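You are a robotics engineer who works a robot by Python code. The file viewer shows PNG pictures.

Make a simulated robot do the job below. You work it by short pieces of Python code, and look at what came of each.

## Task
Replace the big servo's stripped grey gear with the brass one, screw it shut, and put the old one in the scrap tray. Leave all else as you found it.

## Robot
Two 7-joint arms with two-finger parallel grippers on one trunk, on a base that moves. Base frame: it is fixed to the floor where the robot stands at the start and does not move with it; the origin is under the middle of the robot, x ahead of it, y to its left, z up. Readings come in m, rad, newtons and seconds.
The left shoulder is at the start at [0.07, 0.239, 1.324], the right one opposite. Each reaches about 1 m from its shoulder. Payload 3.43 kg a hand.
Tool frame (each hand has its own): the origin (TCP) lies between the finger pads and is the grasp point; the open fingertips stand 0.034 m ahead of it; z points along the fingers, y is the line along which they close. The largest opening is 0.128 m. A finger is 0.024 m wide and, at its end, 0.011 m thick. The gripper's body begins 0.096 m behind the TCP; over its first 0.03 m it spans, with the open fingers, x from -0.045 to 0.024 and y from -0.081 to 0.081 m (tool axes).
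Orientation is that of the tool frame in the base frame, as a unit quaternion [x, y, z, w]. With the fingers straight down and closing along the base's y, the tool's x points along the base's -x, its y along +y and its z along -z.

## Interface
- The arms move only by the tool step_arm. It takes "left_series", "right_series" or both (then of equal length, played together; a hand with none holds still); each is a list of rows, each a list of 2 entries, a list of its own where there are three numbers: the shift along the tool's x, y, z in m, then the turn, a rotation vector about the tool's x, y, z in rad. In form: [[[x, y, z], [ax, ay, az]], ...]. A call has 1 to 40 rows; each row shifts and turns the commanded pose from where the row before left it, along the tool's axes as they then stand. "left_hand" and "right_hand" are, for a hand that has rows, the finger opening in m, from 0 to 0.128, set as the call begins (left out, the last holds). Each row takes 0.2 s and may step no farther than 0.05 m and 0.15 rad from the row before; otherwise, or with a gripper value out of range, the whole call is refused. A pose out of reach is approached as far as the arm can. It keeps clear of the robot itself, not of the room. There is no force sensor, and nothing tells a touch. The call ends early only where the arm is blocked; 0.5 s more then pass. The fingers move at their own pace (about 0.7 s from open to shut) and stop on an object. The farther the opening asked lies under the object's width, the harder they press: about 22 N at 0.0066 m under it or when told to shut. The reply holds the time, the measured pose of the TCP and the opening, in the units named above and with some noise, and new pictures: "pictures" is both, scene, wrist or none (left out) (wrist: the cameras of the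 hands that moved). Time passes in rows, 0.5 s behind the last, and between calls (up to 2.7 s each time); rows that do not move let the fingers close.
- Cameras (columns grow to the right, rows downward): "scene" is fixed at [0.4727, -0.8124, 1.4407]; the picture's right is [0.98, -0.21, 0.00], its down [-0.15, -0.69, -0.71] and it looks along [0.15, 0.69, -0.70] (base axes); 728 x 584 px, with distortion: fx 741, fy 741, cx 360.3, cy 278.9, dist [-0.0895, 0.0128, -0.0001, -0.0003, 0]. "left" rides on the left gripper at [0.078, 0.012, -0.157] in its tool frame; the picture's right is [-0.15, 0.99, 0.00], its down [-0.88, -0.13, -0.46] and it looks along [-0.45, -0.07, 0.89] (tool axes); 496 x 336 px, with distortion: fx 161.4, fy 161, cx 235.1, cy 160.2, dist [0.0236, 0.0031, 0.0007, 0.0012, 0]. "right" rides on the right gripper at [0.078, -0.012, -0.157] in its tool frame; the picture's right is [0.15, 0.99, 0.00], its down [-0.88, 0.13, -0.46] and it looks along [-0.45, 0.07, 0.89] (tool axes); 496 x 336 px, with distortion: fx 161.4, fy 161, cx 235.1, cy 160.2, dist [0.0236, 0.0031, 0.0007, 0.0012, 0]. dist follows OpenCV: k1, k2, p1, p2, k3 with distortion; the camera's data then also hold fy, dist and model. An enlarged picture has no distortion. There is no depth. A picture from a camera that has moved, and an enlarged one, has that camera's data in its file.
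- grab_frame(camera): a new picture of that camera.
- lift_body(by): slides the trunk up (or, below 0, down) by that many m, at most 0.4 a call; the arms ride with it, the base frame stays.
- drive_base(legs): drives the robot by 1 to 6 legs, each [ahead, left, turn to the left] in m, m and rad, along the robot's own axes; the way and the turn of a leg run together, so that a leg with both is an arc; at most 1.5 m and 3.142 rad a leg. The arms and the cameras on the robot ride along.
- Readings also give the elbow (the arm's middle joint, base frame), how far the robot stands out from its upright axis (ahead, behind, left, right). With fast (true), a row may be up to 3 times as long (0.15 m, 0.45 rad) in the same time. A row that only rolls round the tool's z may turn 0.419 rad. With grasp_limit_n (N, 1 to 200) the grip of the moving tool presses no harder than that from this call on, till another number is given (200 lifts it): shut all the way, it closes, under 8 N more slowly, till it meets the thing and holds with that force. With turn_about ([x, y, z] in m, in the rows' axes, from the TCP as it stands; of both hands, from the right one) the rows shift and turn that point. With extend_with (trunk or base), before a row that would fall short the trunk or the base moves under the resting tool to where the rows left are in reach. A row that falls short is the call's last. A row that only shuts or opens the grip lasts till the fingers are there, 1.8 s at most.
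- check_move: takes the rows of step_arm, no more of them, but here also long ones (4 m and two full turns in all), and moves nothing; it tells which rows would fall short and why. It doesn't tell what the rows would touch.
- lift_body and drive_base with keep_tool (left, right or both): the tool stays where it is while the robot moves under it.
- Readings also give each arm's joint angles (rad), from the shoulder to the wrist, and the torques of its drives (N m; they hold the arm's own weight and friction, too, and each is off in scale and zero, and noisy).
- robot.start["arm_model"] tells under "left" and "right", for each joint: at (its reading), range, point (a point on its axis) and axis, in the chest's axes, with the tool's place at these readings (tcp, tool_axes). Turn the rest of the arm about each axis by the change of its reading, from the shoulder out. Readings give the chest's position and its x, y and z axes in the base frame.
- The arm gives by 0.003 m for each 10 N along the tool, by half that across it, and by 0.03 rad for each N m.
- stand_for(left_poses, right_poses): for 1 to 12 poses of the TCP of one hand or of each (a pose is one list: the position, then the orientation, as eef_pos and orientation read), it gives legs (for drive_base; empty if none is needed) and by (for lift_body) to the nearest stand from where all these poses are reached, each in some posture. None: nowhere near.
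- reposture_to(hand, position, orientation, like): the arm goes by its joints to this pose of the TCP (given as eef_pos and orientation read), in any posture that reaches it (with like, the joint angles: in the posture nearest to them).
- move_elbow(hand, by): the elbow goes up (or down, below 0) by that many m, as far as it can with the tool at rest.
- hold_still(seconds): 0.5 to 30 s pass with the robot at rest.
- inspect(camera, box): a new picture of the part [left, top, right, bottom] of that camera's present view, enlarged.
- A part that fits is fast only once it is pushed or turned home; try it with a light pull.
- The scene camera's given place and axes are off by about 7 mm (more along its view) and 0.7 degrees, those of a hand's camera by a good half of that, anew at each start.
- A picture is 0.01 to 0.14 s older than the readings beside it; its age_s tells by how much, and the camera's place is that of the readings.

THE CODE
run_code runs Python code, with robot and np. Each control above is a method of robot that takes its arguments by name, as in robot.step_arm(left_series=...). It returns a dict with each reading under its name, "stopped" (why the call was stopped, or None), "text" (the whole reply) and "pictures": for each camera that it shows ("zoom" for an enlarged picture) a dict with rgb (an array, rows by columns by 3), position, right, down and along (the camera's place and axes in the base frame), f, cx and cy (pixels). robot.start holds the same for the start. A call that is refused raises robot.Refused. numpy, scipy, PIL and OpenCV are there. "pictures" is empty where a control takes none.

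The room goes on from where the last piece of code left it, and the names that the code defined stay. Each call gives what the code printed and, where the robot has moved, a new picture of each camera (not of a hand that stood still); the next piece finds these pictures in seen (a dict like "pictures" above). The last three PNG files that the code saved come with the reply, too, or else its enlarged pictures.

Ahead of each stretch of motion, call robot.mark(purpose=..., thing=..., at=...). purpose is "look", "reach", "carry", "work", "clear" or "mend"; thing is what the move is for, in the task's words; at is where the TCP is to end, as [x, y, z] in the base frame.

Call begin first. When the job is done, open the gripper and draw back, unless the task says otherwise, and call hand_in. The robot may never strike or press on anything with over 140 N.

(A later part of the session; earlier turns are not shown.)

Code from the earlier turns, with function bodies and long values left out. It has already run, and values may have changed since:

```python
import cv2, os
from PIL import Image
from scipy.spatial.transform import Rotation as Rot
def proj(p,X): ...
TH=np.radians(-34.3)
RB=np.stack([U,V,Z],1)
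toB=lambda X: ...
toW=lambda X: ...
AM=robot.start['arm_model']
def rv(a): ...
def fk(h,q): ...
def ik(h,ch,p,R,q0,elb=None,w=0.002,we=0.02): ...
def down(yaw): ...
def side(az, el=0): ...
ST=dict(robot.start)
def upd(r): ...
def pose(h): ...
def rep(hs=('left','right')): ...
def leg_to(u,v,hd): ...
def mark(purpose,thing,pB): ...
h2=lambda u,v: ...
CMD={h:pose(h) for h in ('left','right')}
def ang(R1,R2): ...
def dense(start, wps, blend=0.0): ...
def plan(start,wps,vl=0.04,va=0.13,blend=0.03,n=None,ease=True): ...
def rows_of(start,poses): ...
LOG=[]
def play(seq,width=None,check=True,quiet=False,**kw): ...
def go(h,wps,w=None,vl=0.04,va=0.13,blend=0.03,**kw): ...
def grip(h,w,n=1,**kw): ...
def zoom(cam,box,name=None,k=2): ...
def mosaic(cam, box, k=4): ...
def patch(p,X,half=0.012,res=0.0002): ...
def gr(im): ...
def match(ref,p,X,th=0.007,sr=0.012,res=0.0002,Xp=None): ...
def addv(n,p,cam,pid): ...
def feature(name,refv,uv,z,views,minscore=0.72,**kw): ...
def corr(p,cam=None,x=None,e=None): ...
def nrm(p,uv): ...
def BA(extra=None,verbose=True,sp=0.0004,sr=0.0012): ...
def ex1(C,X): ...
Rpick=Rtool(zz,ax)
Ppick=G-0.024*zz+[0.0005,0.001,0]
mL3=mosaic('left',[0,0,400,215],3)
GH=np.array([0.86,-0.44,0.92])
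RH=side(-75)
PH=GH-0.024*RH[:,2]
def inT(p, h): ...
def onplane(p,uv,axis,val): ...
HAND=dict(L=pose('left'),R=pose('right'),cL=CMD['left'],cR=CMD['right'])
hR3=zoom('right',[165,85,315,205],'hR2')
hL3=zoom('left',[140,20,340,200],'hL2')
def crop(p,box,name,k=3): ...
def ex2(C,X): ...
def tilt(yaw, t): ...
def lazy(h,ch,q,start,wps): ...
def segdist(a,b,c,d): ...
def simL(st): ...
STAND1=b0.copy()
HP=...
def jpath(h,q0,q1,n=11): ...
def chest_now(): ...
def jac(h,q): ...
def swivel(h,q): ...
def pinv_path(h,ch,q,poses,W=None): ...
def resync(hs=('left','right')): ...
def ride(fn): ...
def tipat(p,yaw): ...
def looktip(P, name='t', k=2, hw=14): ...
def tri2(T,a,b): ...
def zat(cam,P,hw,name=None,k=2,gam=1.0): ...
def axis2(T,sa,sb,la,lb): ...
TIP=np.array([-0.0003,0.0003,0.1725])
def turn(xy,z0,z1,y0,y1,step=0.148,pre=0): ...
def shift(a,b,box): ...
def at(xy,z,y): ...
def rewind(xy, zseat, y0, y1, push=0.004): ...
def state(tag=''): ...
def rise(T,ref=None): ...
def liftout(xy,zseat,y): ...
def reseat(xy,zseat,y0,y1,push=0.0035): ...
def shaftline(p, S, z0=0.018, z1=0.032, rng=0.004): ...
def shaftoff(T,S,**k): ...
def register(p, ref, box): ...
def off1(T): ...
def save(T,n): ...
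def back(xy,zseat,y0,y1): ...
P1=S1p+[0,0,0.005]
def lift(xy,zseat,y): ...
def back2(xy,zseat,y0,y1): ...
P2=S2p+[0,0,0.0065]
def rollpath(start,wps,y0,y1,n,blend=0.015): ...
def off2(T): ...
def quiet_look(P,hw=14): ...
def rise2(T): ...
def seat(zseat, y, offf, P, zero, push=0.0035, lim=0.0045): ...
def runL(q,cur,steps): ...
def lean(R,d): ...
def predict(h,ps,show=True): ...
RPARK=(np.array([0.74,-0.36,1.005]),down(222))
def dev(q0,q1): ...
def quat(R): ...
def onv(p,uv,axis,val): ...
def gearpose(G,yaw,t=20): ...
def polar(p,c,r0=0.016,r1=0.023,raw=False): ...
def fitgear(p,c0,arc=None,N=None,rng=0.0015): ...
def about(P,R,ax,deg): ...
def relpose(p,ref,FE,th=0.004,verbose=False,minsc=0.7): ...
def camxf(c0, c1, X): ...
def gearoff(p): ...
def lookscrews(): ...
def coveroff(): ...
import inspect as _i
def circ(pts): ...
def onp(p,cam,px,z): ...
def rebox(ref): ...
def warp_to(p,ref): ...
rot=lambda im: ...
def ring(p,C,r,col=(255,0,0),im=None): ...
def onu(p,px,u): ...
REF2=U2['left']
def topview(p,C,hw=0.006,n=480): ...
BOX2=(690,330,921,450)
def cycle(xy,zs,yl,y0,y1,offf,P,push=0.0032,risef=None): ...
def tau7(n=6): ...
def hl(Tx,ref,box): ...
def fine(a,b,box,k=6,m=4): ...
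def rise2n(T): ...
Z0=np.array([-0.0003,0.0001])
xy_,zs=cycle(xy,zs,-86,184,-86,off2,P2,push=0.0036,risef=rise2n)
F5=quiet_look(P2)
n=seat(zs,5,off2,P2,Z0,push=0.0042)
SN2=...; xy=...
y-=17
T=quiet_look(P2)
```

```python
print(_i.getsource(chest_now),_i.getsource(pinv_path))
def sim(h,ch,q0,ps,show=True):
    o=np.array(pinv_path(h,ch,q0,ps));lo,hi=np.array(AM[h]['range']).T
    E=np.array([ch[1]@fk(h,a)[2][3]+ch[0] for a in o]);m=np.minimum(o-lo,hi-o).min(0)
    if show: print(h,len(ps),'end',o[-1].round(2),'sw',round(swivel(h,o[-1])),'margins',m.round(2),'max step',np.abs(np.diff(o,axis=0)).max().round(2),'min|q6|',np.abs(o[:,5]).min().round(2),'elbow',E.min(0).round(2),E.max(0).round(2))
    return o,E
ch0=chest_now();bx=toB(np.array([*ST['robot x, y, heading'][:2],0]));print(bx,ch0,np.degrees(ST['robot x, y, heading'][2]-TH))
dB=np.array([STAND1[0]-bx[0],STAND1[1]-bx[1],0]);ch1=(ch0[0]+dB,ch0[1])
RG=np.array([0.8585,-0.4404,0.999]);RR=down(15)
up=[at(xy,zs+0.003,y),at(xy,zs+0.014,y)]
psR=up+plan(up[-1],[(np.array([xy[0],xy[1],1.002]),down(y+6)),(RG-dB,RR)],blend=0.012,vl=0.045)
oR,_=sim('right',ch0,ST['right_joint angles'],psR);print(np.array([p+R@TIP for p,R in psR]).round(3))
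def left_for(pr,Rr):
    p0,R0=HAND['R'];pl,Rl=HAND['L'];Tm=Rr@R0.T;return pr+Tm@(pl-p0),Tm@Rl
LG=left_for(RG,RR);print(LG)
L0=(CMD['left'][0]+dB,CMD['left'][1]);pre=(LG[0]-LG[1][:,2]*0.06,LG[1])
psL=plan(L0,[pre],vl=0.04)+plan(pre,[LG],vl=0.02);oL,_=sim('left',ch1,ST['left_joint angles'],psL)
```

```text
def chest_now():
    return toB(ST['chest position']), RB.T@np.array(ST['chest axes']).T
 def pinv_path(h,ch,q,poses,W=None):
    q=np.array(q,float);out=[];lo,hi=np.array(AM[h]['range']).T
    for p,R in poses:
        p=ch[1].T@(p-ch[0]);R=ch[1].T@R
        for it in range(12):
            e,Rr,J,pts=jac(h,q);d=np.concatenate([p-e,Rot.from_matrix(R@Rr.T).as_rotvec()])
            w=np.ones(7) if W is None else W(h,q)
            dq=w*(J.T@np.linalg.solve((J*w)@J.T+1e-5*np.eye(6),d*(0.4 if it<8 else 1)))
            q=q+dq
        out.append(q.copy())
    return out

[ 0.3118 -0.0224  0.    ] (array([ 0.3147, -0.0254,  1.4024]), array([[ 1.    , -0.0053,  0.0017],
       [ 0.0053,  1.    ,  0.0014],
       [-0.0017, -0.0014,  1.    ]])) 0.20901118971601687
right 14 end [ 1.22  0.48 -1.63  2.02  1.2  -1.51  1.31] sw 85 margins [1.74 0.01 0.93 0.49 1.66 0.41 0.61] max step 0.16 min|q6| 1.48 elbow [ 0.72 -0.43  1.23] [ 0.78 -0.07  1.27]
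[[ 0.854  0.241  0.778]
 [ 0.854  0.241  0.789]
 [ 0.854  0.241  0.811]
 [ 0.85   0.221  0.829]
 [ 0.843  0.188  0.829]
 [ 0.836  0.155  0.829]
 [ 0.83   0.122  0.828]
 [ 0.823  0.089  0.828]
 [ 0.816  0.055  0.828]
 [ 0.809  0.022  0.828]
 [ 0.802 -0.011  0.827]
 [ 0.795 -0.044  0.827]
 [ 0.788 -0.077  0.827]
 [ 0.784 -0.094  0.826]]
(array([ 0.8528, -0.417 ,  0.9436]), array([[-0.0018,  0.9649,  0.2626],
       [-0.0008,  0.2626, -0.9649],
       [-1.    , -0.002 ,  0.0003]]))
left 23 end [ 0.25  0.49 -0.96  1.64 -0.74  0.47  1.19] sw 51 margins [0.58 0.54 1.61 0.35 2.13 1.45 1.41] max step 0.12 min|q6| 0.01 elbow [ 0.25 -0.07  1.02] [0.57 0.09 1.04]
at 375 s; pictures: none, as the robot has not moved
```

```python
def jposes(h,ch,q0,q1,start,end,n):
    # joint-wise path, its ends pinned to the given poses; position kept on the straight line
    w=np.ones(n);w[0]=w[-1]=0.5;S=np.cumsum(w)/w.sum();F=lambda q:(lambda a:(ch[1]@a[0]+ch[0],ch[1]@a[1]))(fk(h,q))
    a0,a1=F(q0),F(q1);e0=Rot.from_matrix(start[1]@a0[1].T).as_rotvec();e1=Rot.from_matrix(end[1]@a1[1].T).as_rotvec();out=[]
    for s in S:
        p,R=F(q0+(q1-q0)*s);R=rv(e0*(1-s)+e1*s)@R;u_,_,vt=np.linalg.svd(R)
        out.append((p+(start[0]-a0[0])*(1-s)+(end[0]-a1[0])*s,u_@vt))
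    out[-1]=end;return out
qa=np.array(ST['left_joint angles']);qb,e,pts=ik('left',ch1,pre[0],pre[1],np.array([0.13,0.44,-0.71,1.83,1.9,-0.56,-1.46]));print(qb.round(2),e)
psJ=jposes('left',ch1,qa,qb,L0,pre,24)
print('max row rot',max(ang(a[1],b[1]) for a,b in zip([L0]+psJ,psJ)).round(3),'total',sum(ang(a[1],b[1]) for a,b in zip([L0]+psJ,psJ)).round(2),'direct',ang(L0[1],pre[1]).round(2))
oJ,_=sim('left',ch1,qa,psJ+plan(pre,[LG],vl=0.02))
for p,R in psJ[::3]: print(p.round(3),R[:,2].round(2),R[:,0].round(2))
hov=(Ppick+[0,0,0.05],Rpick)
for nm,o in(('joint',oJ),('direct',oL)):
    psD=plan(LG,[(np.array([0.96,-0.44,0.87]),Rpick),hov,(Ppick,Rpick)]);print(nm);sim('left',ch1,o[-1],psD)
```

```text
[ 0.02  0.44 -0.57  1.69  2.06 -0.74 -1.72] 1.6142405493077052e-05
max row rot 0.117 total 2.51 direct 2.26
left 28 end [ 0.46  0.58 -1.3   1.64 -0.03  0.37  0.62] sw 69 margins [0.61 0.56 1.25 0.34 2.53 1.39 1.4 ] max step 0.09 min|q6| 0.03 elbow [ 0.26 -0.06  1.02] [0.63 0.14 1.09]
[ 0.801 -0.094  0.882] [ 0.85 -0.04 -0.53] [-0.06 -1.   -0.02]
[ 0.82  -0.156  0.872] [ 0.81 -0.25 -0.53] [-0.37 -0.92 -0.14]
[ 0.831 -0.214  0.87 ] [ 0.75 -0.45 -0.49] [-0.62 -0.74 -0.27]
[ 0.834 -0.265  0.875] [ 0.66 -0.62 -0.43] [-0.75 -0.5  -0.43]
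[ 0.833 -0.305  0.886] [ 0.55 -0.76 -0.35] [-0.75 -0.26 -0.61]
[ 0.83  -0.334  0.901] [ 0.45 -0.86 -0.26] [-0.62 -0.09 -0.78]
[ 0.829 -0.352  0.917] [ 0.36 -0.92 -0.15] [-0.4  -0.   -0.91]
[ 0.833 -0.359  0.935] [ 0.29 -0.96 -0.05] [-0.14  0.01 -0.99]
joint
left 16 end [ 1.23 -0.58 -3.6   0.72  0.57  0.58  1.76] sw -163 margins [ 1.27 -0.24 -1.03  0.69  2.15  1.42  1.25] max step 0.22 min|q6| 0.01 elbow [ 0.64 -0.38  1.08] [0.88 0.09 1.42]
direct
left 16 end [ 1.26 -0.43 -3.11  0.72 -0.18  0.55  2.11] sw 169 margins [ 1.29 -0.06 -0.54  0.69  1.97  1.46  0.86] max step 0.32 min|q6| 0.01 elbow [ 0.59 -0.32  1.04] [0.88 0.09 1.42]
at 375 s; pictures: none, as the robot has not moved
```

```python
qo=np.array([0.13,0.44,-0.71,1.83,1.9,-0.56,-1.46])
for dv in (0,-0.04):
  chx=(ch1[0]+[0,dv,0],ch1[1])
  for elb in (None,):
    qg,e,pts=ik('left',chx,LG[0],LG[1],qo);print('dv',dv,'grasp q',qg.round(2),'sw',round(swivel('left',qg)),'elbow',pts[3].round(2))
    for mid in ([],[(np.array([0.96,-0.44,0.87]),Rpick)],[(np.array([0.93,-0.43,0.88]),Rot.from_matrix(np.array([LG[1],Rpick])).mean().as_matrix())]):
        psD=plan(LG,mid+[hov,(Ppick,Rpick)]);o,E=sim('left',chx,qg,psD)
```

```text
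dv 0 grasp q [ 0.09  0.35 -0.65  1.64  1.99 -0.68 -1.68] sw 33 elbow [ 0.52 -0.    1.  ]
left 14 end [ 0.83 -0.11 -1.33  0.72  0.89 -1.18 -0.73] sw 57 margins [1.28 0.29 1.24 0.69 0.94 0.72 1.41] max step 0.23 min|q6| 0.56 elbow [ 0.53 -0.21  1.  ] [0.78 0.04 1.13]
left 16 end [ 0.83 -0.11 -1.32  0.72  0.88 -1.18 -0.74] sw 57 margins [1.28 0.29 1.25 0.69 0.95 0.56 1.42] max step 0.26 min|q6| 0.54 elbow [ 0.53 -0.21  1.  ] [0.79 0.04 1.13]
left 14 end [ 0.83 -0.11 -1.34  0.72  0.9  -1.17 -0.73] sw 58 margins [1.28 0.29 1.23 0.69 0.94 0.73 1.41] max step 0.23 min|q6| 0.56 elbow [ 0.53 -0.21  1.  ] [0.78 0.04 1.13]
dv -0.04 grasp q [ 0.06  0.41 -0.6   1.66  2.04 -0.73 -1.7 ] sw 38 elbow [ 0.51 -0.02  1.  ]
left 14 end [ 0.82 -0.   -1.32  0.86  0.89 -1.2  -0.72] sw 59 margins [1.25 0.4  1.24 0.82 0.89 0.71 1.37] max step 0.2 min|q6| 0.6 elbow [ 0.52 -0.2   1.01] [0.78 0.02 1.12]
left 16 end [ 0.81 -0.   -1.32  0.86  0.88 -1.21 -0.72] sw 59 margins [1.25 0.4  1.25 0.75 0.89 0.56 1.38] max step 0.23 min|q6| 0.59 elbow [ 0.52 -0.2   1.01] [0.79 0.03 1.13]
left 14 end [ 0.82 -0.   -1.33  0.86  0.89 -1.2  -0.72] sw 60 margins [1.26 0.4  1.23 0.82 0.89 0.71 1.37] max step 0.2 min|q6| 0.61 elbow [ 0.52 -0.2   1.01] [0.78 0.02 1.12]
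at 375 s; pictures: none, as the robot has not moved
```

```python
mark('carry','screwdriver',RG-dB)
play({'right':psR})
S5L=robot.grab_frame(camera='left')['pictures']['left']
G1=quiet_look(P1);G2=quiet_look(P2)
Image.fromarray(np.hstack([rot(G2['left']['rgb']),rot(G1['left']['rgb'])])).save('a.png')
b=zat('scene',np.array([0.8535,0.18,0.775]),58,'b')
zr=zat('left',np.array([0.854,0.186,0.765]),62);Image.fromarray(rot(zr['rgb'])).save('c.png')
```

```text
right rows 14 err mm [-5.   0.5 -1.1] rot [ 0.008  -0.003  -0.0171]
t 378.3 stopped None
right p [ 0.779  -0.0938  0.9979] z [ 0.003  0.008 -1.   ] x [-0.97  -0.242 -0.005] w 0.029 elb [ 0.755 -0.434  1.266] 
   q [1.22, 0.48, -1.634, 2.054, 1.183, -1.513, 1.354] tau [23.05, 1.57, 9.13, 1.68, -0.04, 0.0, 0.06]
at 378 s; pictures: scene, right, a.png, b.png, c.png
```

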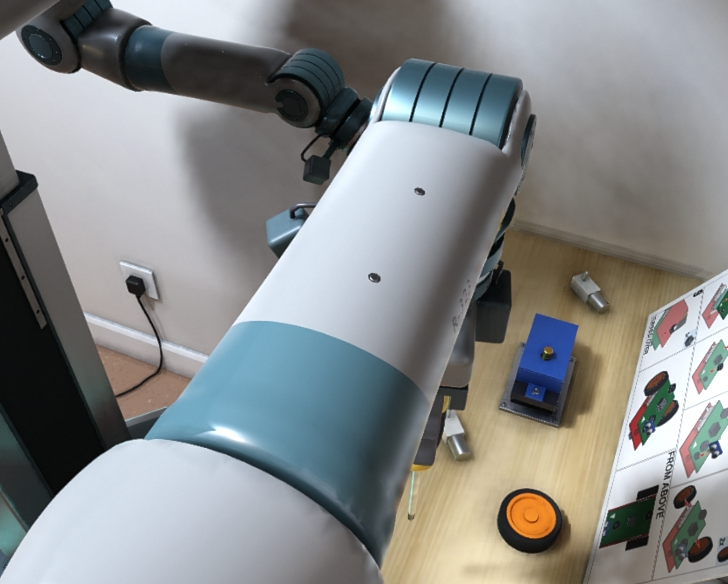

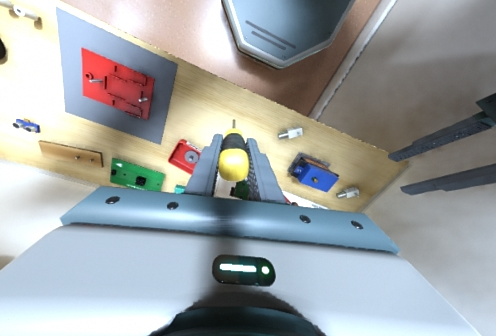

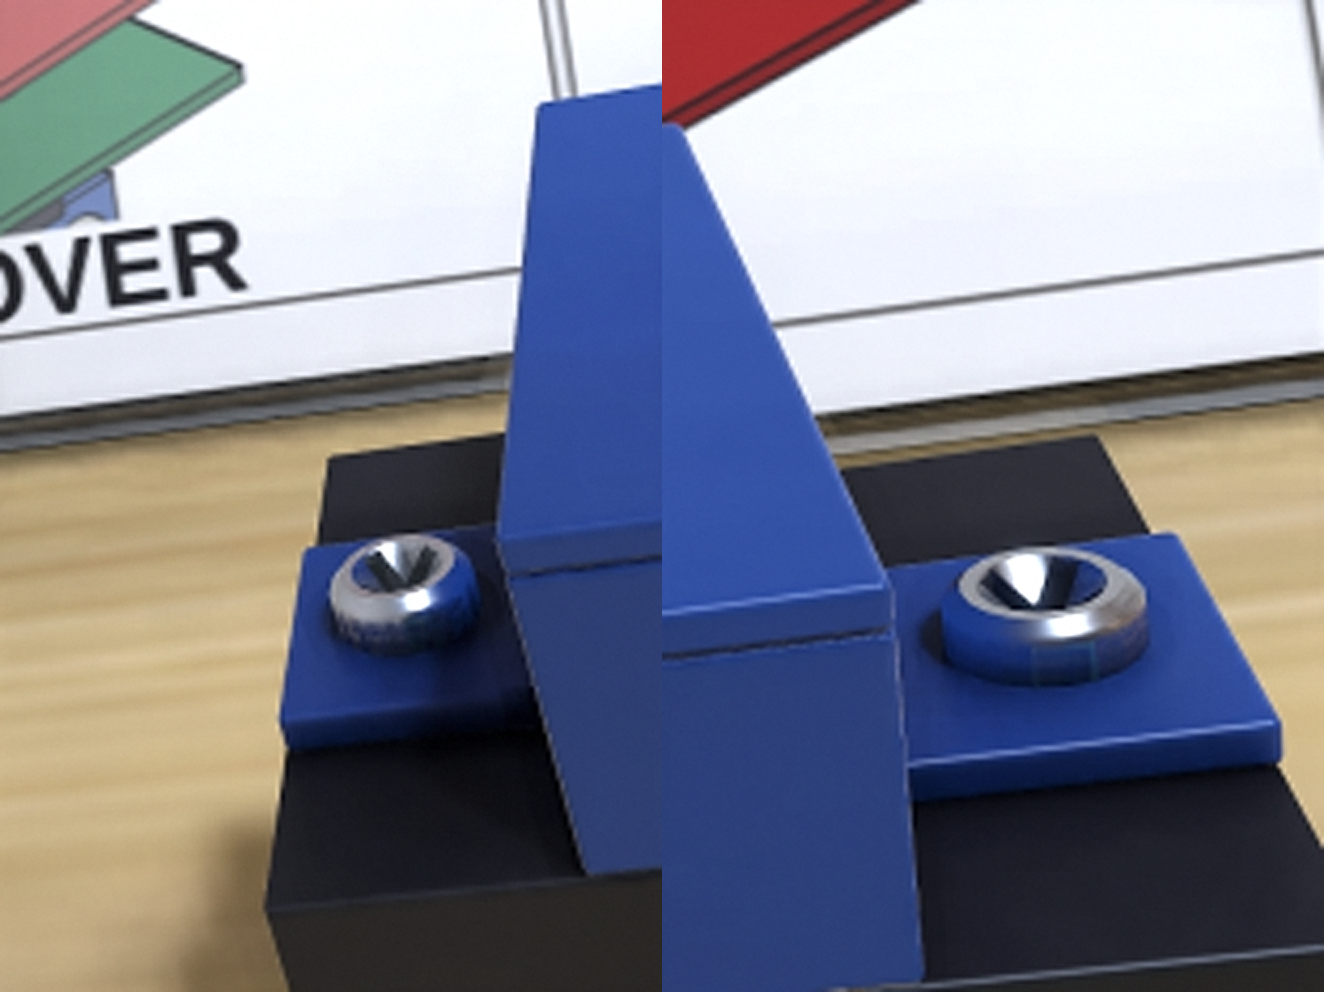

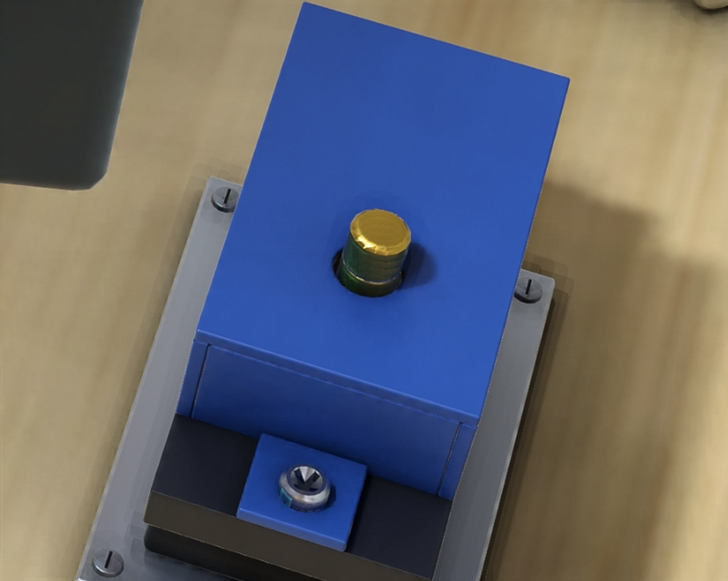

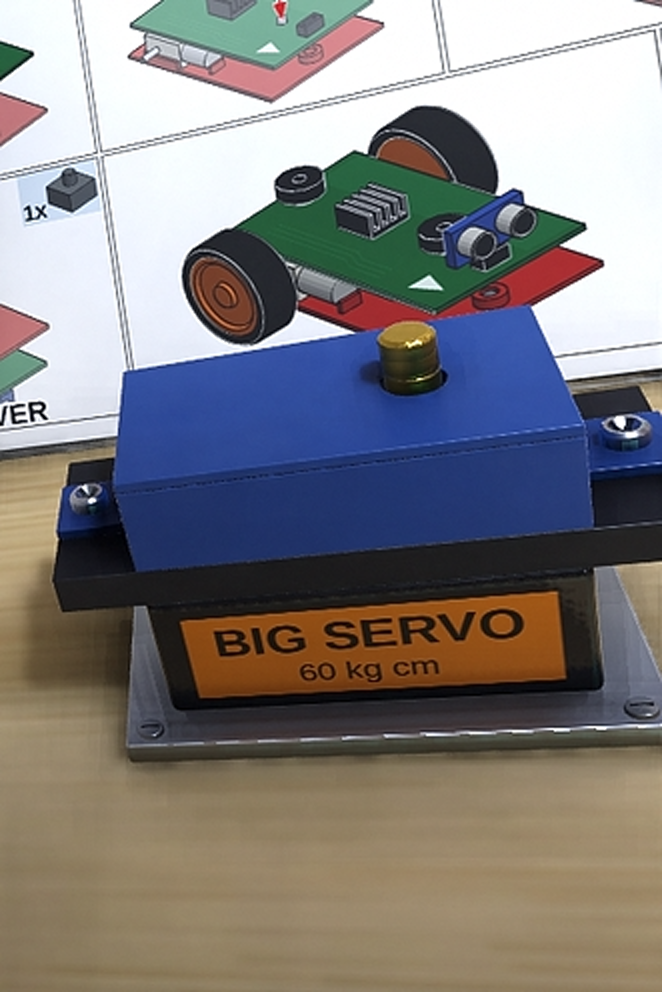

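```python
resync()
leg=leg_to(STAND1[0],STAND1[1],0);print(leg)
mark('carry','screwdriver',RG)
r=ride(lambda:robot.drive_base(legs=[leg]));print(r['stopped']);rep()
print(toB(np.array([*ST['robot x, y, heading'][:2],0])),np.degrees(ST['robot x, y, heading'][2]-TH),CMD['right'][0],CMD['left'][0])
```

```text
[0.07386469639287588, -0.34624385283149395, -0.0036479334340550063]
None
t 380.8 stopped None
left p [ 0.795  -0.0881  0.884 ] z [ 0.848 -0.008 -0.53 ] x [-0.014 -1.    -0.006] w 0.0664 elb [ 0.256 -0.078  1.026] 
   q [-0.565, 0.138, 0.047, 2.18, 0.091, -0.602, 1.621] tau [-0.22, 2.81, 1.56, 9.34, 0.18, 0.89, 0.01]
right p [ 0.8511 -0.448   0.9983] z [ 0.008 -0.003 -1.   ] x [-0.972 -0.235 -0.007] w 0.029 elb [ 0.825 -0.785  1.266] 
   q [1.22, 0.475, -1.637, 2.054, 1.182, -1.52, 1.36] tau [22.88, 2.98, 9.22, 1.51, -0.03, 0.13, -0.04]
[ 0.3856 -0.3779  0.    ] -0.47853816444097164 [ 0.8507 -0.4474  0.9985] [ 0.7957 -0.0888  0.8852]
at 381 s; pictures: scene, right, left
```

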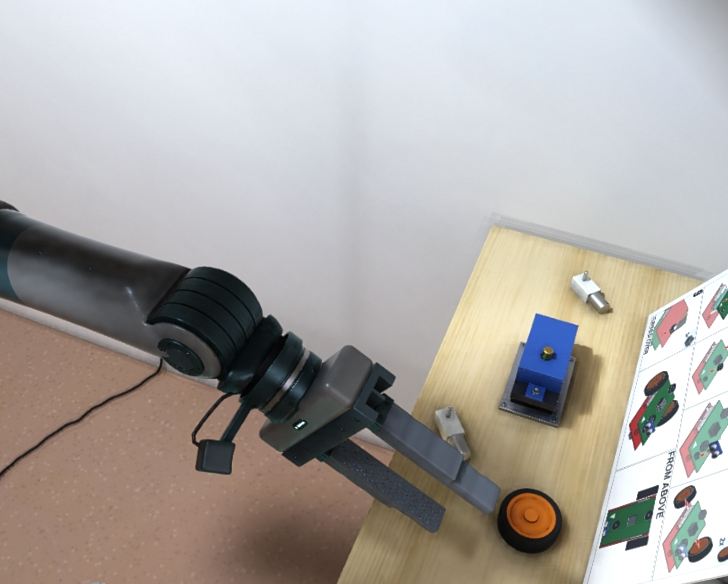

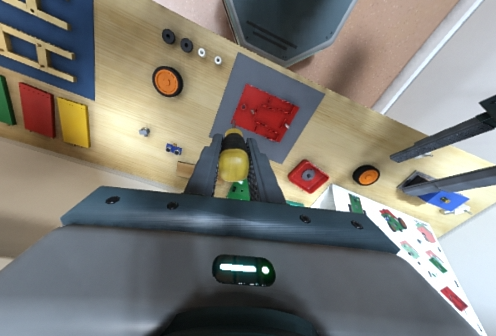

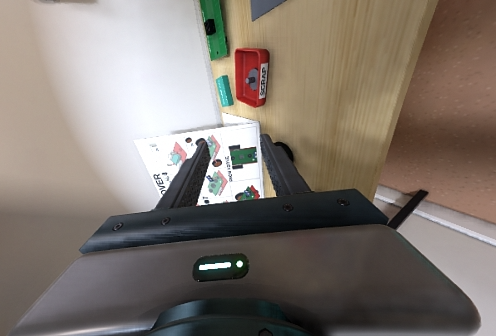

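```python
resync()
ch=chest_now();LG=left_for(*pose('right'));pre=(LG[0]-LG[1][:,2]*0.065,LG[1]);print(LG[0],pre[0])
qa=np.array(ST['left_joint angles']);qg,e,_=ik('left',ch,LG[0],LG[1],qo)
qb=pinv_path('left',ch,qg,plan(LG,[pre],vl=0.02))[-1];print(qg.round(2),qb.round(2))
ax=pose('right')[0]
for s in np.linspace(0,1,11):
    P,R,pts=fk('left',qa+(qb-qa)*s);P=ch[1]@P+ch[0];R=ch[1]@R;W=HP@R.T+P
    print(round(s,1),P.round(3),'minz',W[:,2].min().round(3),'maxu',W[:,0].max().round(3),'to axis',np.linalg.norm(W[:,:2]-ax[:2],axis=1).min().round(3),'elb',(ch[1]@pts[3]+ch[0]).round(2))
```

```text
[ 0.8464 -0.4247  0.9427] [ 0.8309 -0.3616  0.9424]
[ 0.09  0.35 -0.65  1.64  2.   -0.7  -1.7 ] [ 0.02  0.45 -0.57  1.68  2.08 -0.77 -1.75]
0.0 [ 0.793 -0.087  0.886] minz 0.825 maxu 0.848 to axis 0.313 elb [ 0.25 -0.08  1.03]
0.1 [ 0.809 -0.136  0.874] minz 0.813 maxu 0.865 to axis 0.284 elb [ 0.28 -0.06  1.02]
0.2 [ 0.82  -0.183  0.868] minz 0.807 maxu 0.872 to axis 0.224 elb [ 0.3  -0.05  1.01]
0.3 [ 0.826 -0.226  0.868] minz 0.807 maxu 0.869 to axis 0.17 elb [ 0.33 -0.04  1.  ]
0.4 [ 0.828 -0.265  0.871] minz 0.812 maxu 0.861 to axis 0.126 elb [ 0.35 -0.03  1.  ]
0.5 [ 0.827 -0.298  0.879] minz 0.822 maxu 0.869 to axis 0.095 elb [ 0.37 -0.02  1.  ]
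0.6 [ 0.825 -0.324  0.888] minz 0.837 maxu 0.875 to axis 0.075 elb [ 0.4  -0.01  1.  ]
0.7 [ 0.823 -0.343  0.9  ] minz 0.84 maxu 0.879 to axis 0.067 elb [0.42 0.   1.  ]
0.8 [ 0.822 -0.356  0.914] minz 0.836 maxu 0.881 to axis 0.069 elb [0.44 0.01 1.  ]
0.9 [ 0.825 -0.362  0.928] minz 0.836 maxu 0.884 to axis 0.073 elb [0.47 0.02 1.  ]
1.0 [ 0.831 -0.362  0.942] minz 0.841 maxu 0.888 to axis 0.073 elb [0.49 0.03 1.01]
at 381 s; pictures: none, as the robot has not moved
```

```python
mark('reach','screwdriver',LG[0])
r=upd(robot.reposture_to(hand='left',position=[float(a) for a in toW(pre[0])],orientation=quat(pre[1]),like=[float(a) for a in qb]));print(r['stopped']);rep()
CMD['left']=pre;print(((pose('left')[0]-pre[0])*1000).round(1))
p,R=pose('right');col=p+R@[0,0,0.055]
z=zat('left',col,45,None);im=z['rgb'].copy()
for Pt,c_ in((col,(255,0,0)),(p+R@TIP,(0,255,0)),(p+R@[0,0,0.034],(0,0,255))):
    x,y_=proj(corr(z),toW(Pt));cv2.drawMarker(im,(int(x),int(y_)),c_,cv2.MARKER_CROSS,20,1)
Image.fromarray(im).save('a.png')
```

```text
None
t 386.6 stopped None
left p [ 0.8319 -0.3612  0.9428] z [ 0.242 -0.97   0.006] x [ 0.004 -0.005 -1.   ] w 0.0664 elb [0.486 0.036 1.012] 
   q [0.007, 0.461, -0.565, 1.696, 2.096, -0.768, -1.756] tau [10.84, 5.7, 4.41, 8.66, 0.81, -0.14, 0.05]
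right p [ 0.8493 -0.449   0.9986] z [ 0.004 -0.    -1.   ] x [-0.972 -0.237 -0.004] w 0.029 elb [ 0.825 -0.785  1.266] 
   q [1.22, 0.475, -1.637, 2.058, 1.18, -1.52, 1.363] tau [22.79, 1.88, 9.44, 2.04, -0.1, 0.07, 0.0]
[1.  0.4 0.4]
at 387 s; pictures: scene, left, a.png
```

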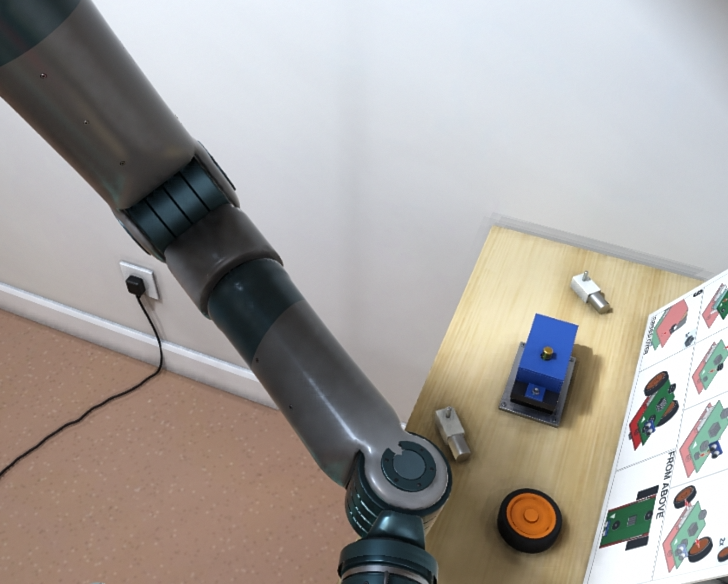

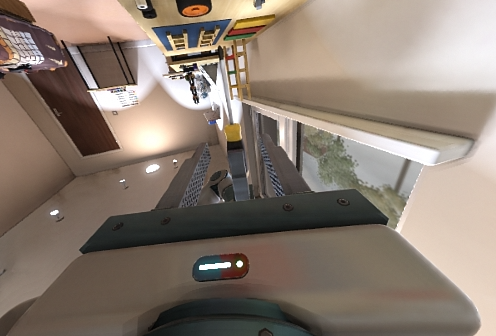

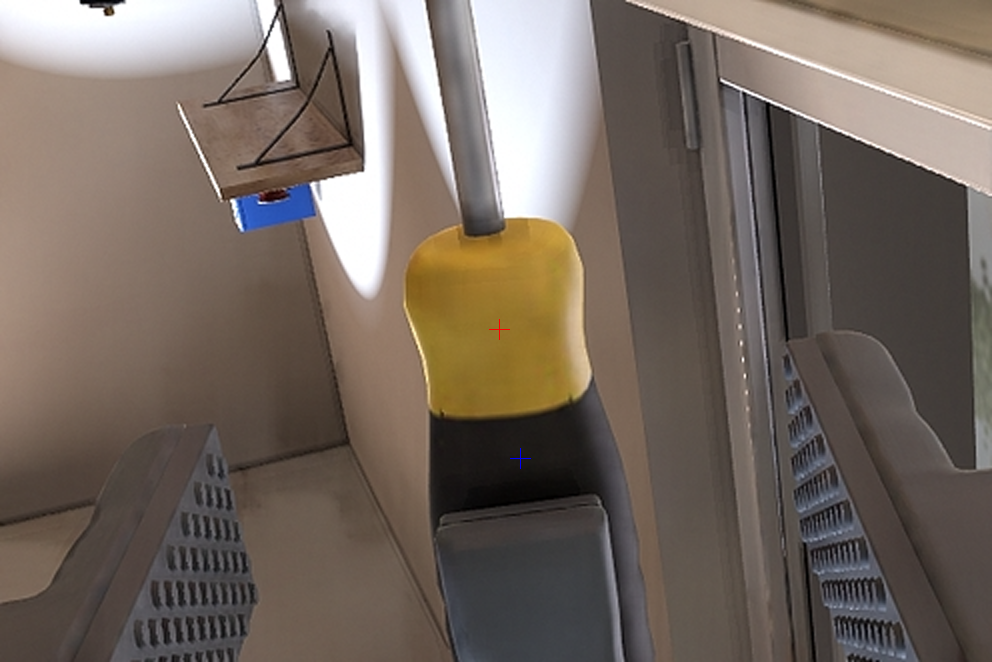

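```python
pr=(np.array([0.8511,-0.448,0.9983])+pose('right')[0]*2)/3
LG=(left_for(pr,pose('right')[1])[0]-np.array([0.0005,0.0002,0.0002]),pre[1])
play({'left':plan(CMD['left'],[LG],vl=0.02)},{'left':0.05},grasp_limit_n=200)
for k in('hL2','hL3','mL3','mL4','hR2','hR3','hR4','post'):
    v=globals()[k];print(k,v.get('cam'),v['st']['time'],round(v['f']),v['rgb'].shape)
p,R=pose('right');pl,Rl=pose('left');print('collar in left tool',(Rl.T@(p+R@[0,0,0.055]-pl)).round(4),'first time',(HAND['L'][1].T@(HAND['R'][0]+HAND['R'][1]@[0,0,0.055]-HAND['L'][0])).round(4))
z=zoom('left',[180,100,290,175],'a');zr=zoom('right',[190,105,280,166],'b')
```

```text
left rows 5 err mm [ 1.1 -0.7  1. ] rot [-0.0022  0.0023  0.0031]
t 388.0 stopped None
left p [ 0.8456 -0.4261  0.9438] z [ 0.241 -0.97   0.007] x [ 0.004 -0.006 -1.   ] w 0.0505 elb [ 0.515 -0.006  1.001] 
   q [0.077, 0.367, -0.656, 1.658, 2.012, -0.686, -1.705] tau [13.1, 3.0, 3.64, 8.86, 0.74, -0.13, 0.1]
hL2 left 15.1 890 (662, 992, 3)
hL3 left 16.1 599 (662, 992, 3)
mL3 left 8.8 480 (629, 1170, 3)
mL4 left 20.4 481 (631, 1435, 3)
hR2 right 15.1 890 (662, 992, 3)
hR3 right 16.1 890 (662, 992, 3)
hR4 right 20.4 1187 (662, 992, 3)
post left 9.3 599 (662, 992, 3)
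collar in left tool [ 0.0005 -0.0015  0.0235] first time [-0.0004 -0.0007  0.024 ]
at 388 s; pictures: scene, left, a.png, b.png
```

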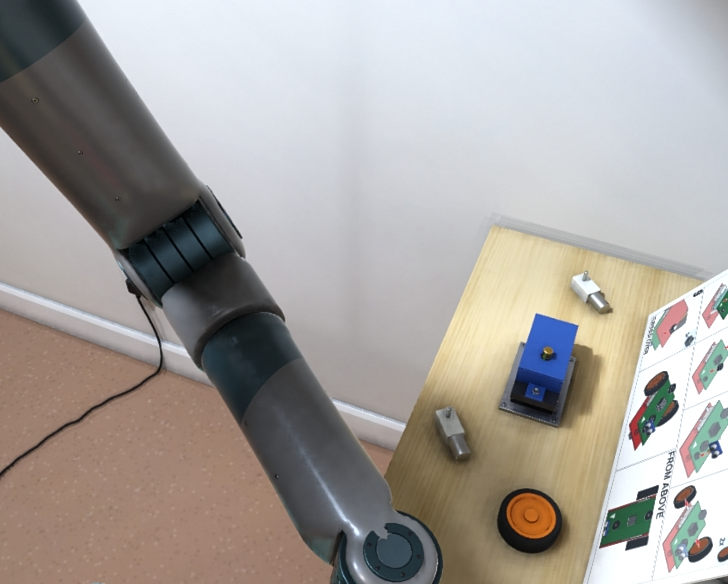

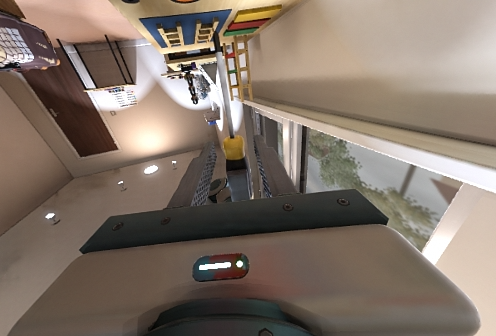

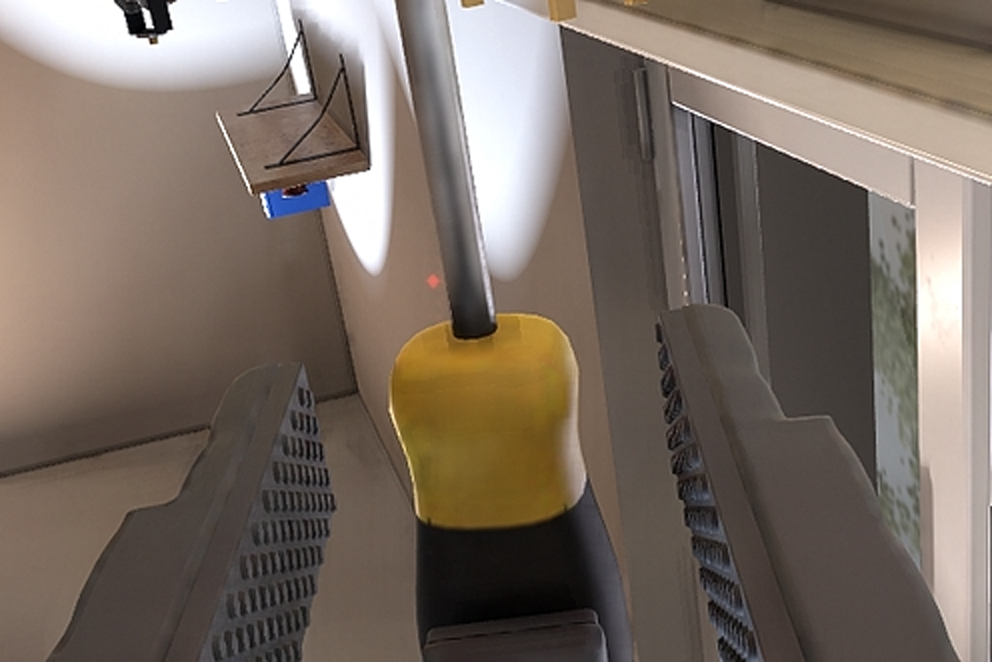

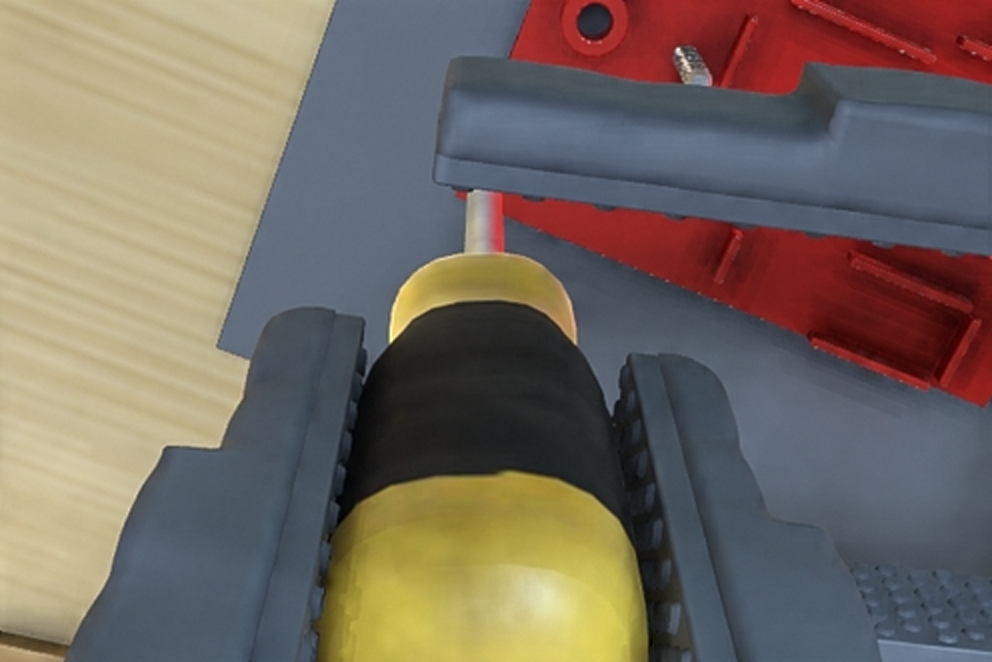

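```python
grip('left',0.0,quiet=True);rep()
z=zoom('left',[180,100,290,175]);zr=zoom('right',[190,105,280,166])
Image.fromarray(np.hstack([warp_to(hL3,z),z['rgb']])).resize((1488,496)).save('a.png')
Image.fromarray(np.hstack([warp_to(hR3,zr),zr['rgb']])).resize((1488,496)).save('b.png')
```

```text
t 389.0 stopped None
left p [ 0.8454 -0.426   0.944 ] z [ 0.243 -0.97   0.005] x [ 0.003 -0.004 -1.   ] w 0.0265 elb [ 0.515 -0.006  1.001] 
   q [0.077, 0.367, -0.658, 1.66, 2.009, -0.682, -1.7] tau [13.25, 2.87, 4.02, 8.76, 0.8, -0.17, 0.2]
right p [ 0.8491 -0.449   0.9986] z [ 0.004 -0.    -1.   ] x [-0.972 -0.235 -0.004] w 0.029 elb [ 0.825 -0.785  1.266] 
   q [1.22, 0.475, -1.635, 2.058, 1.182, -1.52, 1.363] tau [22.96, 1.63, 9.2, 1.28, -0.21, -0.21, -0.02]
at 389 s; pictures: scene, left, a.png, b.png
```

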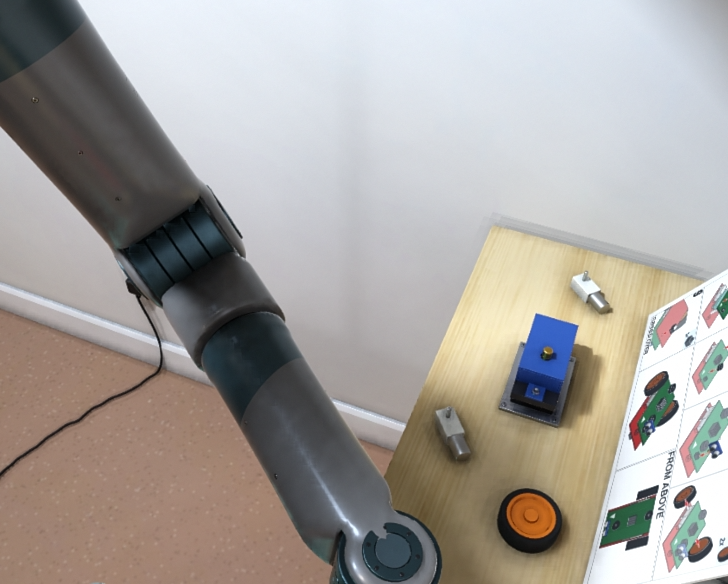

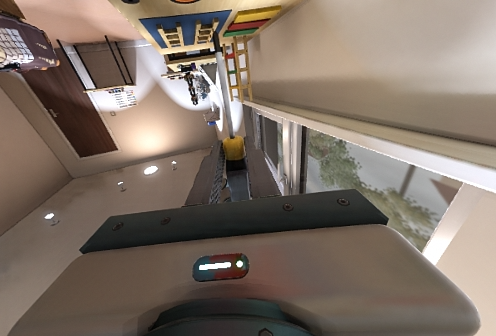

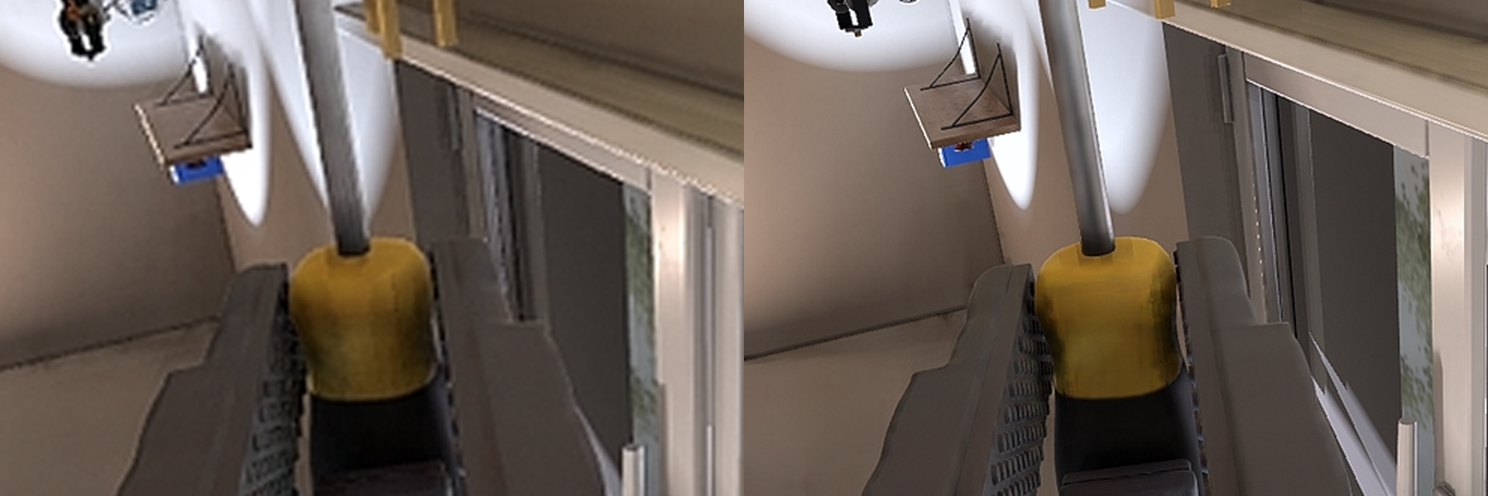

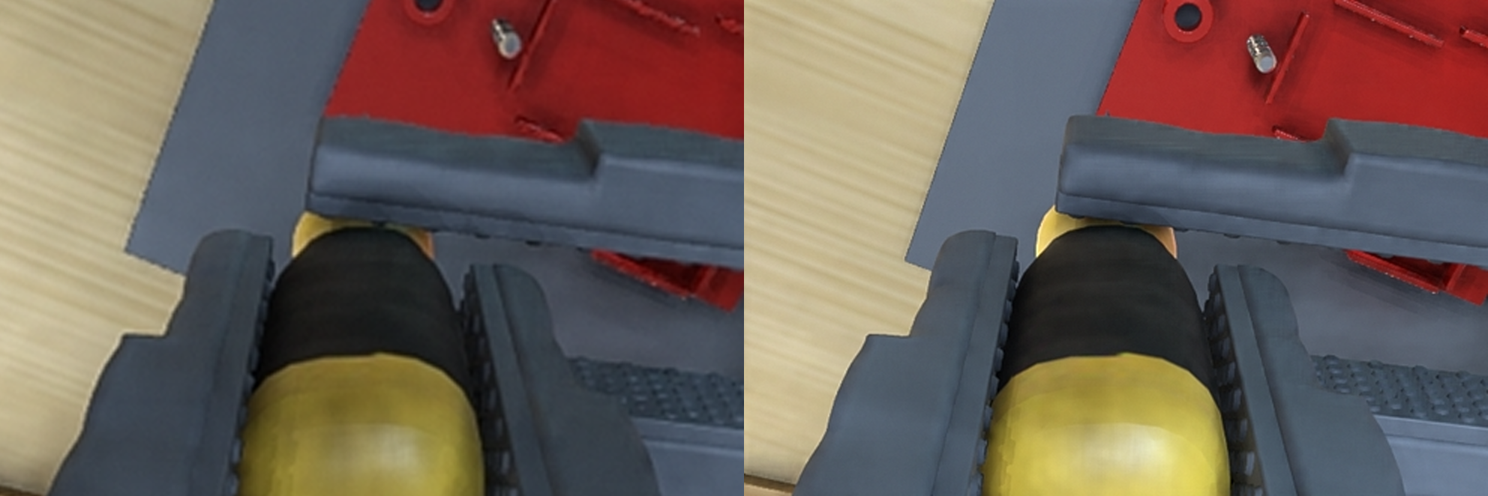

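```python
resync(('right',));pr,Rr=CMD['right']
REND=(np.array([0.745,-0.60,1.03]),Rr)
psR=plan(CMD['right'],[(pr+Rr[:,0]*0.06+[0,0,0.03],Rr),REND],vl=0.035,blend=0.03)
hov=(Ppick+[0,0,0.03],Rpick)
midR=Rot.from_matrix(np.array([LG[1],Rpick])).mean().as_matrix()
psL=[CMD['left']]*3+plan(CMD['left'],[(np.array([0.92,-0.435,0.915]),midR),(Ppick+[-0.005,0,0.085],Rpick),hov],vl=0.035,blend=0.03)
ch=chest_now();sim('right',ch,ST['right_joint angles'],psR);oL,_=sim('left',ch,ST['left_joint angles'],psL+plan(hov,[(Ppick,Rpick)]))
n=len(psL);psR2=psR+[psR[-1]]*(n-len(psR))
for (p,R),(q,Q) in zip(psL,psR2):
    tip=p+R@[0.1175,0,0.024];end=p+R@[-0.088,0,0.024];S=np.array([tip+(end-tip)*s for s in np.linspace(0,1,12)])
    WR=np.array([q+Q@[0,s*0.033,z] for s in(-1,1) for z in np.linspace(-0.096,0.034,8)]+list(HP@Q.T+q));WL=HP@R.T+p
    print(p.round(3),'tip',tip.round(3),'end',end.round(3),'driver-right',np.linalg.norm(S[:,None]-WR[None],axis=2).min().round(3),'hands',np.linalg.norm(WL[:,None]-WR[None],axis=2).min().round(3),'minz',WL[:,2].min().round(3),'maxu',WL[:,0].max().round(3))
print(robot.check_move(left_series=rows_of(CMD['left'],psL),right_series=rows_of(CMD['right'],psR2))['text'][:300])
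```

```text
right 7 end [ 1.21  0.91 -1.67  2.48  1.12 -1.51  1.35] sw 92 margins [1.74 0.89 0.89 0.03 1.68 0.43 1.51] max step 0.11 min|q6| 1.51 elbow [ 0.72 -0.94  1.27] [ 0.82 -0.79  1.3 ]
left 19 end [ 0.84 -0.08 -1.35  0.75  0.91 -1.17 -0.72] sw 59 margins [1.24 0.32 1.22 0.71 0.85 0.65 1.29] max step 0.25 min|q6| 0.55 elbow [ 0.52 -0.2   1.  ] [0.79 0.04 1.14]
[ 0.845 -0.425  0.943] tip [ 0.851 -0.449  0.825] end [ 0.85  -0.448  1.031] driver-right 0.036 hands 0.044 minz 0.842 maxu 0.901
[ 0.845 -0.425  0.943] tip [ 0.851 -0.449  0.825] end [ 0.85  -0.448  1.031] driver-right 0.056 hands 0.041 minz 0.842 maxu 0.901
[ 0.845 -0.425  0.943] tip [ 0.851 -0.449  0.825] end [ 0.85  -0.448  1.031] driver-right 0.068 hands 0.051 minz 0.842 maxu 0.901
[ 0.851 -0.426  0.941] tip [ 0.856 -0.443  0.822] end [ 0.856 -0.454  1.027] driver-right 0.085 hands 0.059 minz 0.849 maxu 0.907
[ 0.863 -0.428  0.936] tip [ 0.866 -0.43   0.816] end [ 0.869 -0.466  1.019] driver-right 0.114 hands 0.085 minz 0.863 maxu 0.922
[ 0.875 -0.429  0.932] tip [ 0.877 -0.417  0.812] end [ 0.881 -0.477  1.009] driver-right 0.143 hands 0.119 minz 0.879 maxu 0.937
[ 0.887 -0.431  0.927] tip [ 0.887 -0.405  0.81 ] end [ 0.894 -0.488  0.998] driver-right 0.161 hands 0.144 minz 0.895 maxu 0.951
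[ 0.899 -0.432  0.923] tip [ 0.898 -0.392  0.81 ] end [ 0.906 -0.498  0.986] driver-right 0.169 hands 0.156 minz 0.893 maxu 0.966
[ 0.911 -0.434  0.918] tip [ 0.91  -0.381  0.811] end [ 0.918 -0.506  0.973] driver-right 0.179 hands 0.164 minz 0.885 maxu 0.98
[ 0.923 -0.435  0.911] tip [ 0.921 -0.37   0.811] end [ 0.929 -0.514  0.957] driver-right 0.191 hands 0.163 minz 0.876 maxu 0.994
[ 0.933 -0.437  0.9  ] tip [ 0.931 -0.36   0.808] end [ 0.939 -0.521  0.936] driver-right 0.205 hands 0.16 minz 0.863 maxu 1.007
[ 0.944 -0.438  0.888] tip [ 0.942 -0.351  0.806] end [ 0.948 -0.526  0.914] driver-right 0.221 hands 0.159 minz 0.851 maxu 1.019
[ 0.954 -0.44   0.876] tip [ 0.953 -0.343  0.805] end [ 0.958 -0.53   0.891] driver-right 0.238 hands 0.16 minz 0.838 maxu 1.032
[ 0.965 -0.441  0.864] tip [ 0.964 -0.337  0.805] end [ 0.967 -0.532  0.868] driver-right 0.257 hands 0.164 minz 0.827 maxu 1.044
[ 0.975 -0.443  0.852] tip [ 0.975 -0.332  0.806] end [ 0.976 -0.534  0.845] driver-right 0.276 hands 0.171 minz 0.816 maxu 1.055
[ 0.985 -0.444  0.834] tip [ 0.986 -0.329  0.802] end [ 0.984 -0.534  0.817] driver-right 0.299 hands 0.181 minz 0.799 maxu 1.066
[ 0.989 -0.444  0.802] tip [ 0.99  -0.329  0.769] end [ 0.988 -0.534  0.784] driver-right 0.323 hands 0.198 minz 0.767 maxu 1.071
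[ 0.991 -0.444  0.785] tip [ 0.992 -0.329  0.753] end [ 0.99  -0.534  0.768] driver-right 0.335 hands 0.208 minz 0.751 maxu 1.072
every row is in reach
at 389 s; pictures: scene
```

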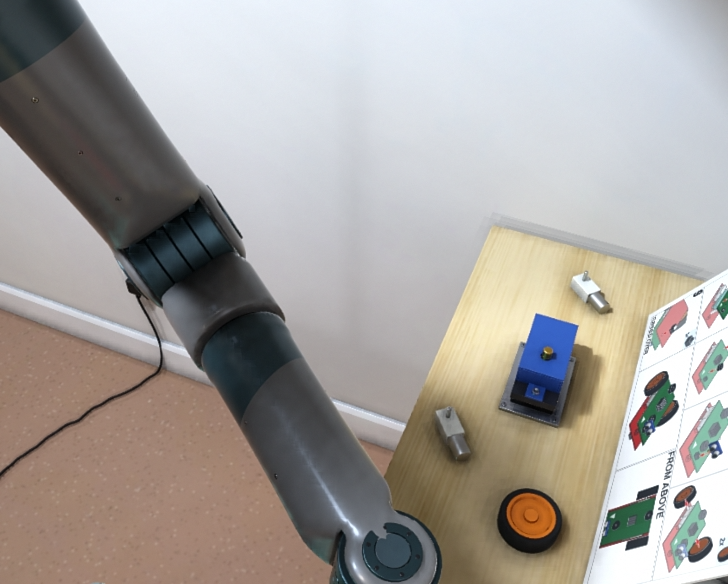

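```python
REND=(np.array([0.765,-0.53,1.035]),Rr)
psR=plan(CMD['right'],[(pr+Rr[:,0]*0.055+[0,0,0.028],Rr),REND],vl=0.035,blend=0.03)
sim('right',ch,ST['right_joint angles'],psR)
psR2=psR+[psR[-1]]*(len(psL)-len(psR))
print(min(np.linalg.norm((HP@R.T+p)[:,None]-(HP@Q.T+q)[None],axis=2).min() for (p,R),(q,Q) in list(zip(psL,psR2))[4:]))
mark('clear','screwdriver',REND[0])
grip('right',0.058,quiet=True);print(ST['right_width'],ST['left_width'])
mark('carry','screwdriver',Ppick)
play({'left':psL,'right':psR})
m=mosaic('left',[130,0,340,200],3);Image.fromarray(m['rgb']).save('a.png');Image.fromarray(mL3['rgb']).save('b.png')
```

```text
right 5 end [ 1.23  0.7  -1.64  2.4   1.17 -1.57  1.47] sw 87 margins [1.74 0.89 0.92 0.11 1.68 0.43 1.51] max step 0.11 min|q6| 1.53 elbow [ 0.78 -0.87  1.27] [ 0.82 -0.79  1.29]
0.08249631991305309
0.0579 0.0265
left rows 18 err mm [-0.1  0.9 -0.7] rot [-0.0023  0.005   0.0017]
right rows 18 err mm [1.6 1.2 0. ] rot [0.001  0.0026 0.    ]
t 395.2 stopped None
left p [ 0.9908 -0.4434  0.7847] z [-0.006 -0.074 -0.997] x [ 0.008  0.997 -0.074] w 0.0264 elb [ 0.786 -0.178  1.128] 
   q [0.864, -0.01, -1.37, 0.93, 0.925, -1.244, -0.628] tau [28.73, -4.36, 6.77, 5.61, 0.11, -0.02, 0.12]
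right p [ 0.7666 -0.5288  1.035 ] z [ 0.002  0.001 -1.   ] x [-0.972 -0.235 -0.002] w 0.0579 elb [ 0.784 -0.865  1.281] 
   q [1.218, 0.686, -1.628, 2.412, 1.171, -1.588, 1.491] tau [19.12, 3.34, 7.35, 1.87, -0.14, 0.11, -0.07]
at 395 s; pictures: scene, right, left, a.png, b.png
```

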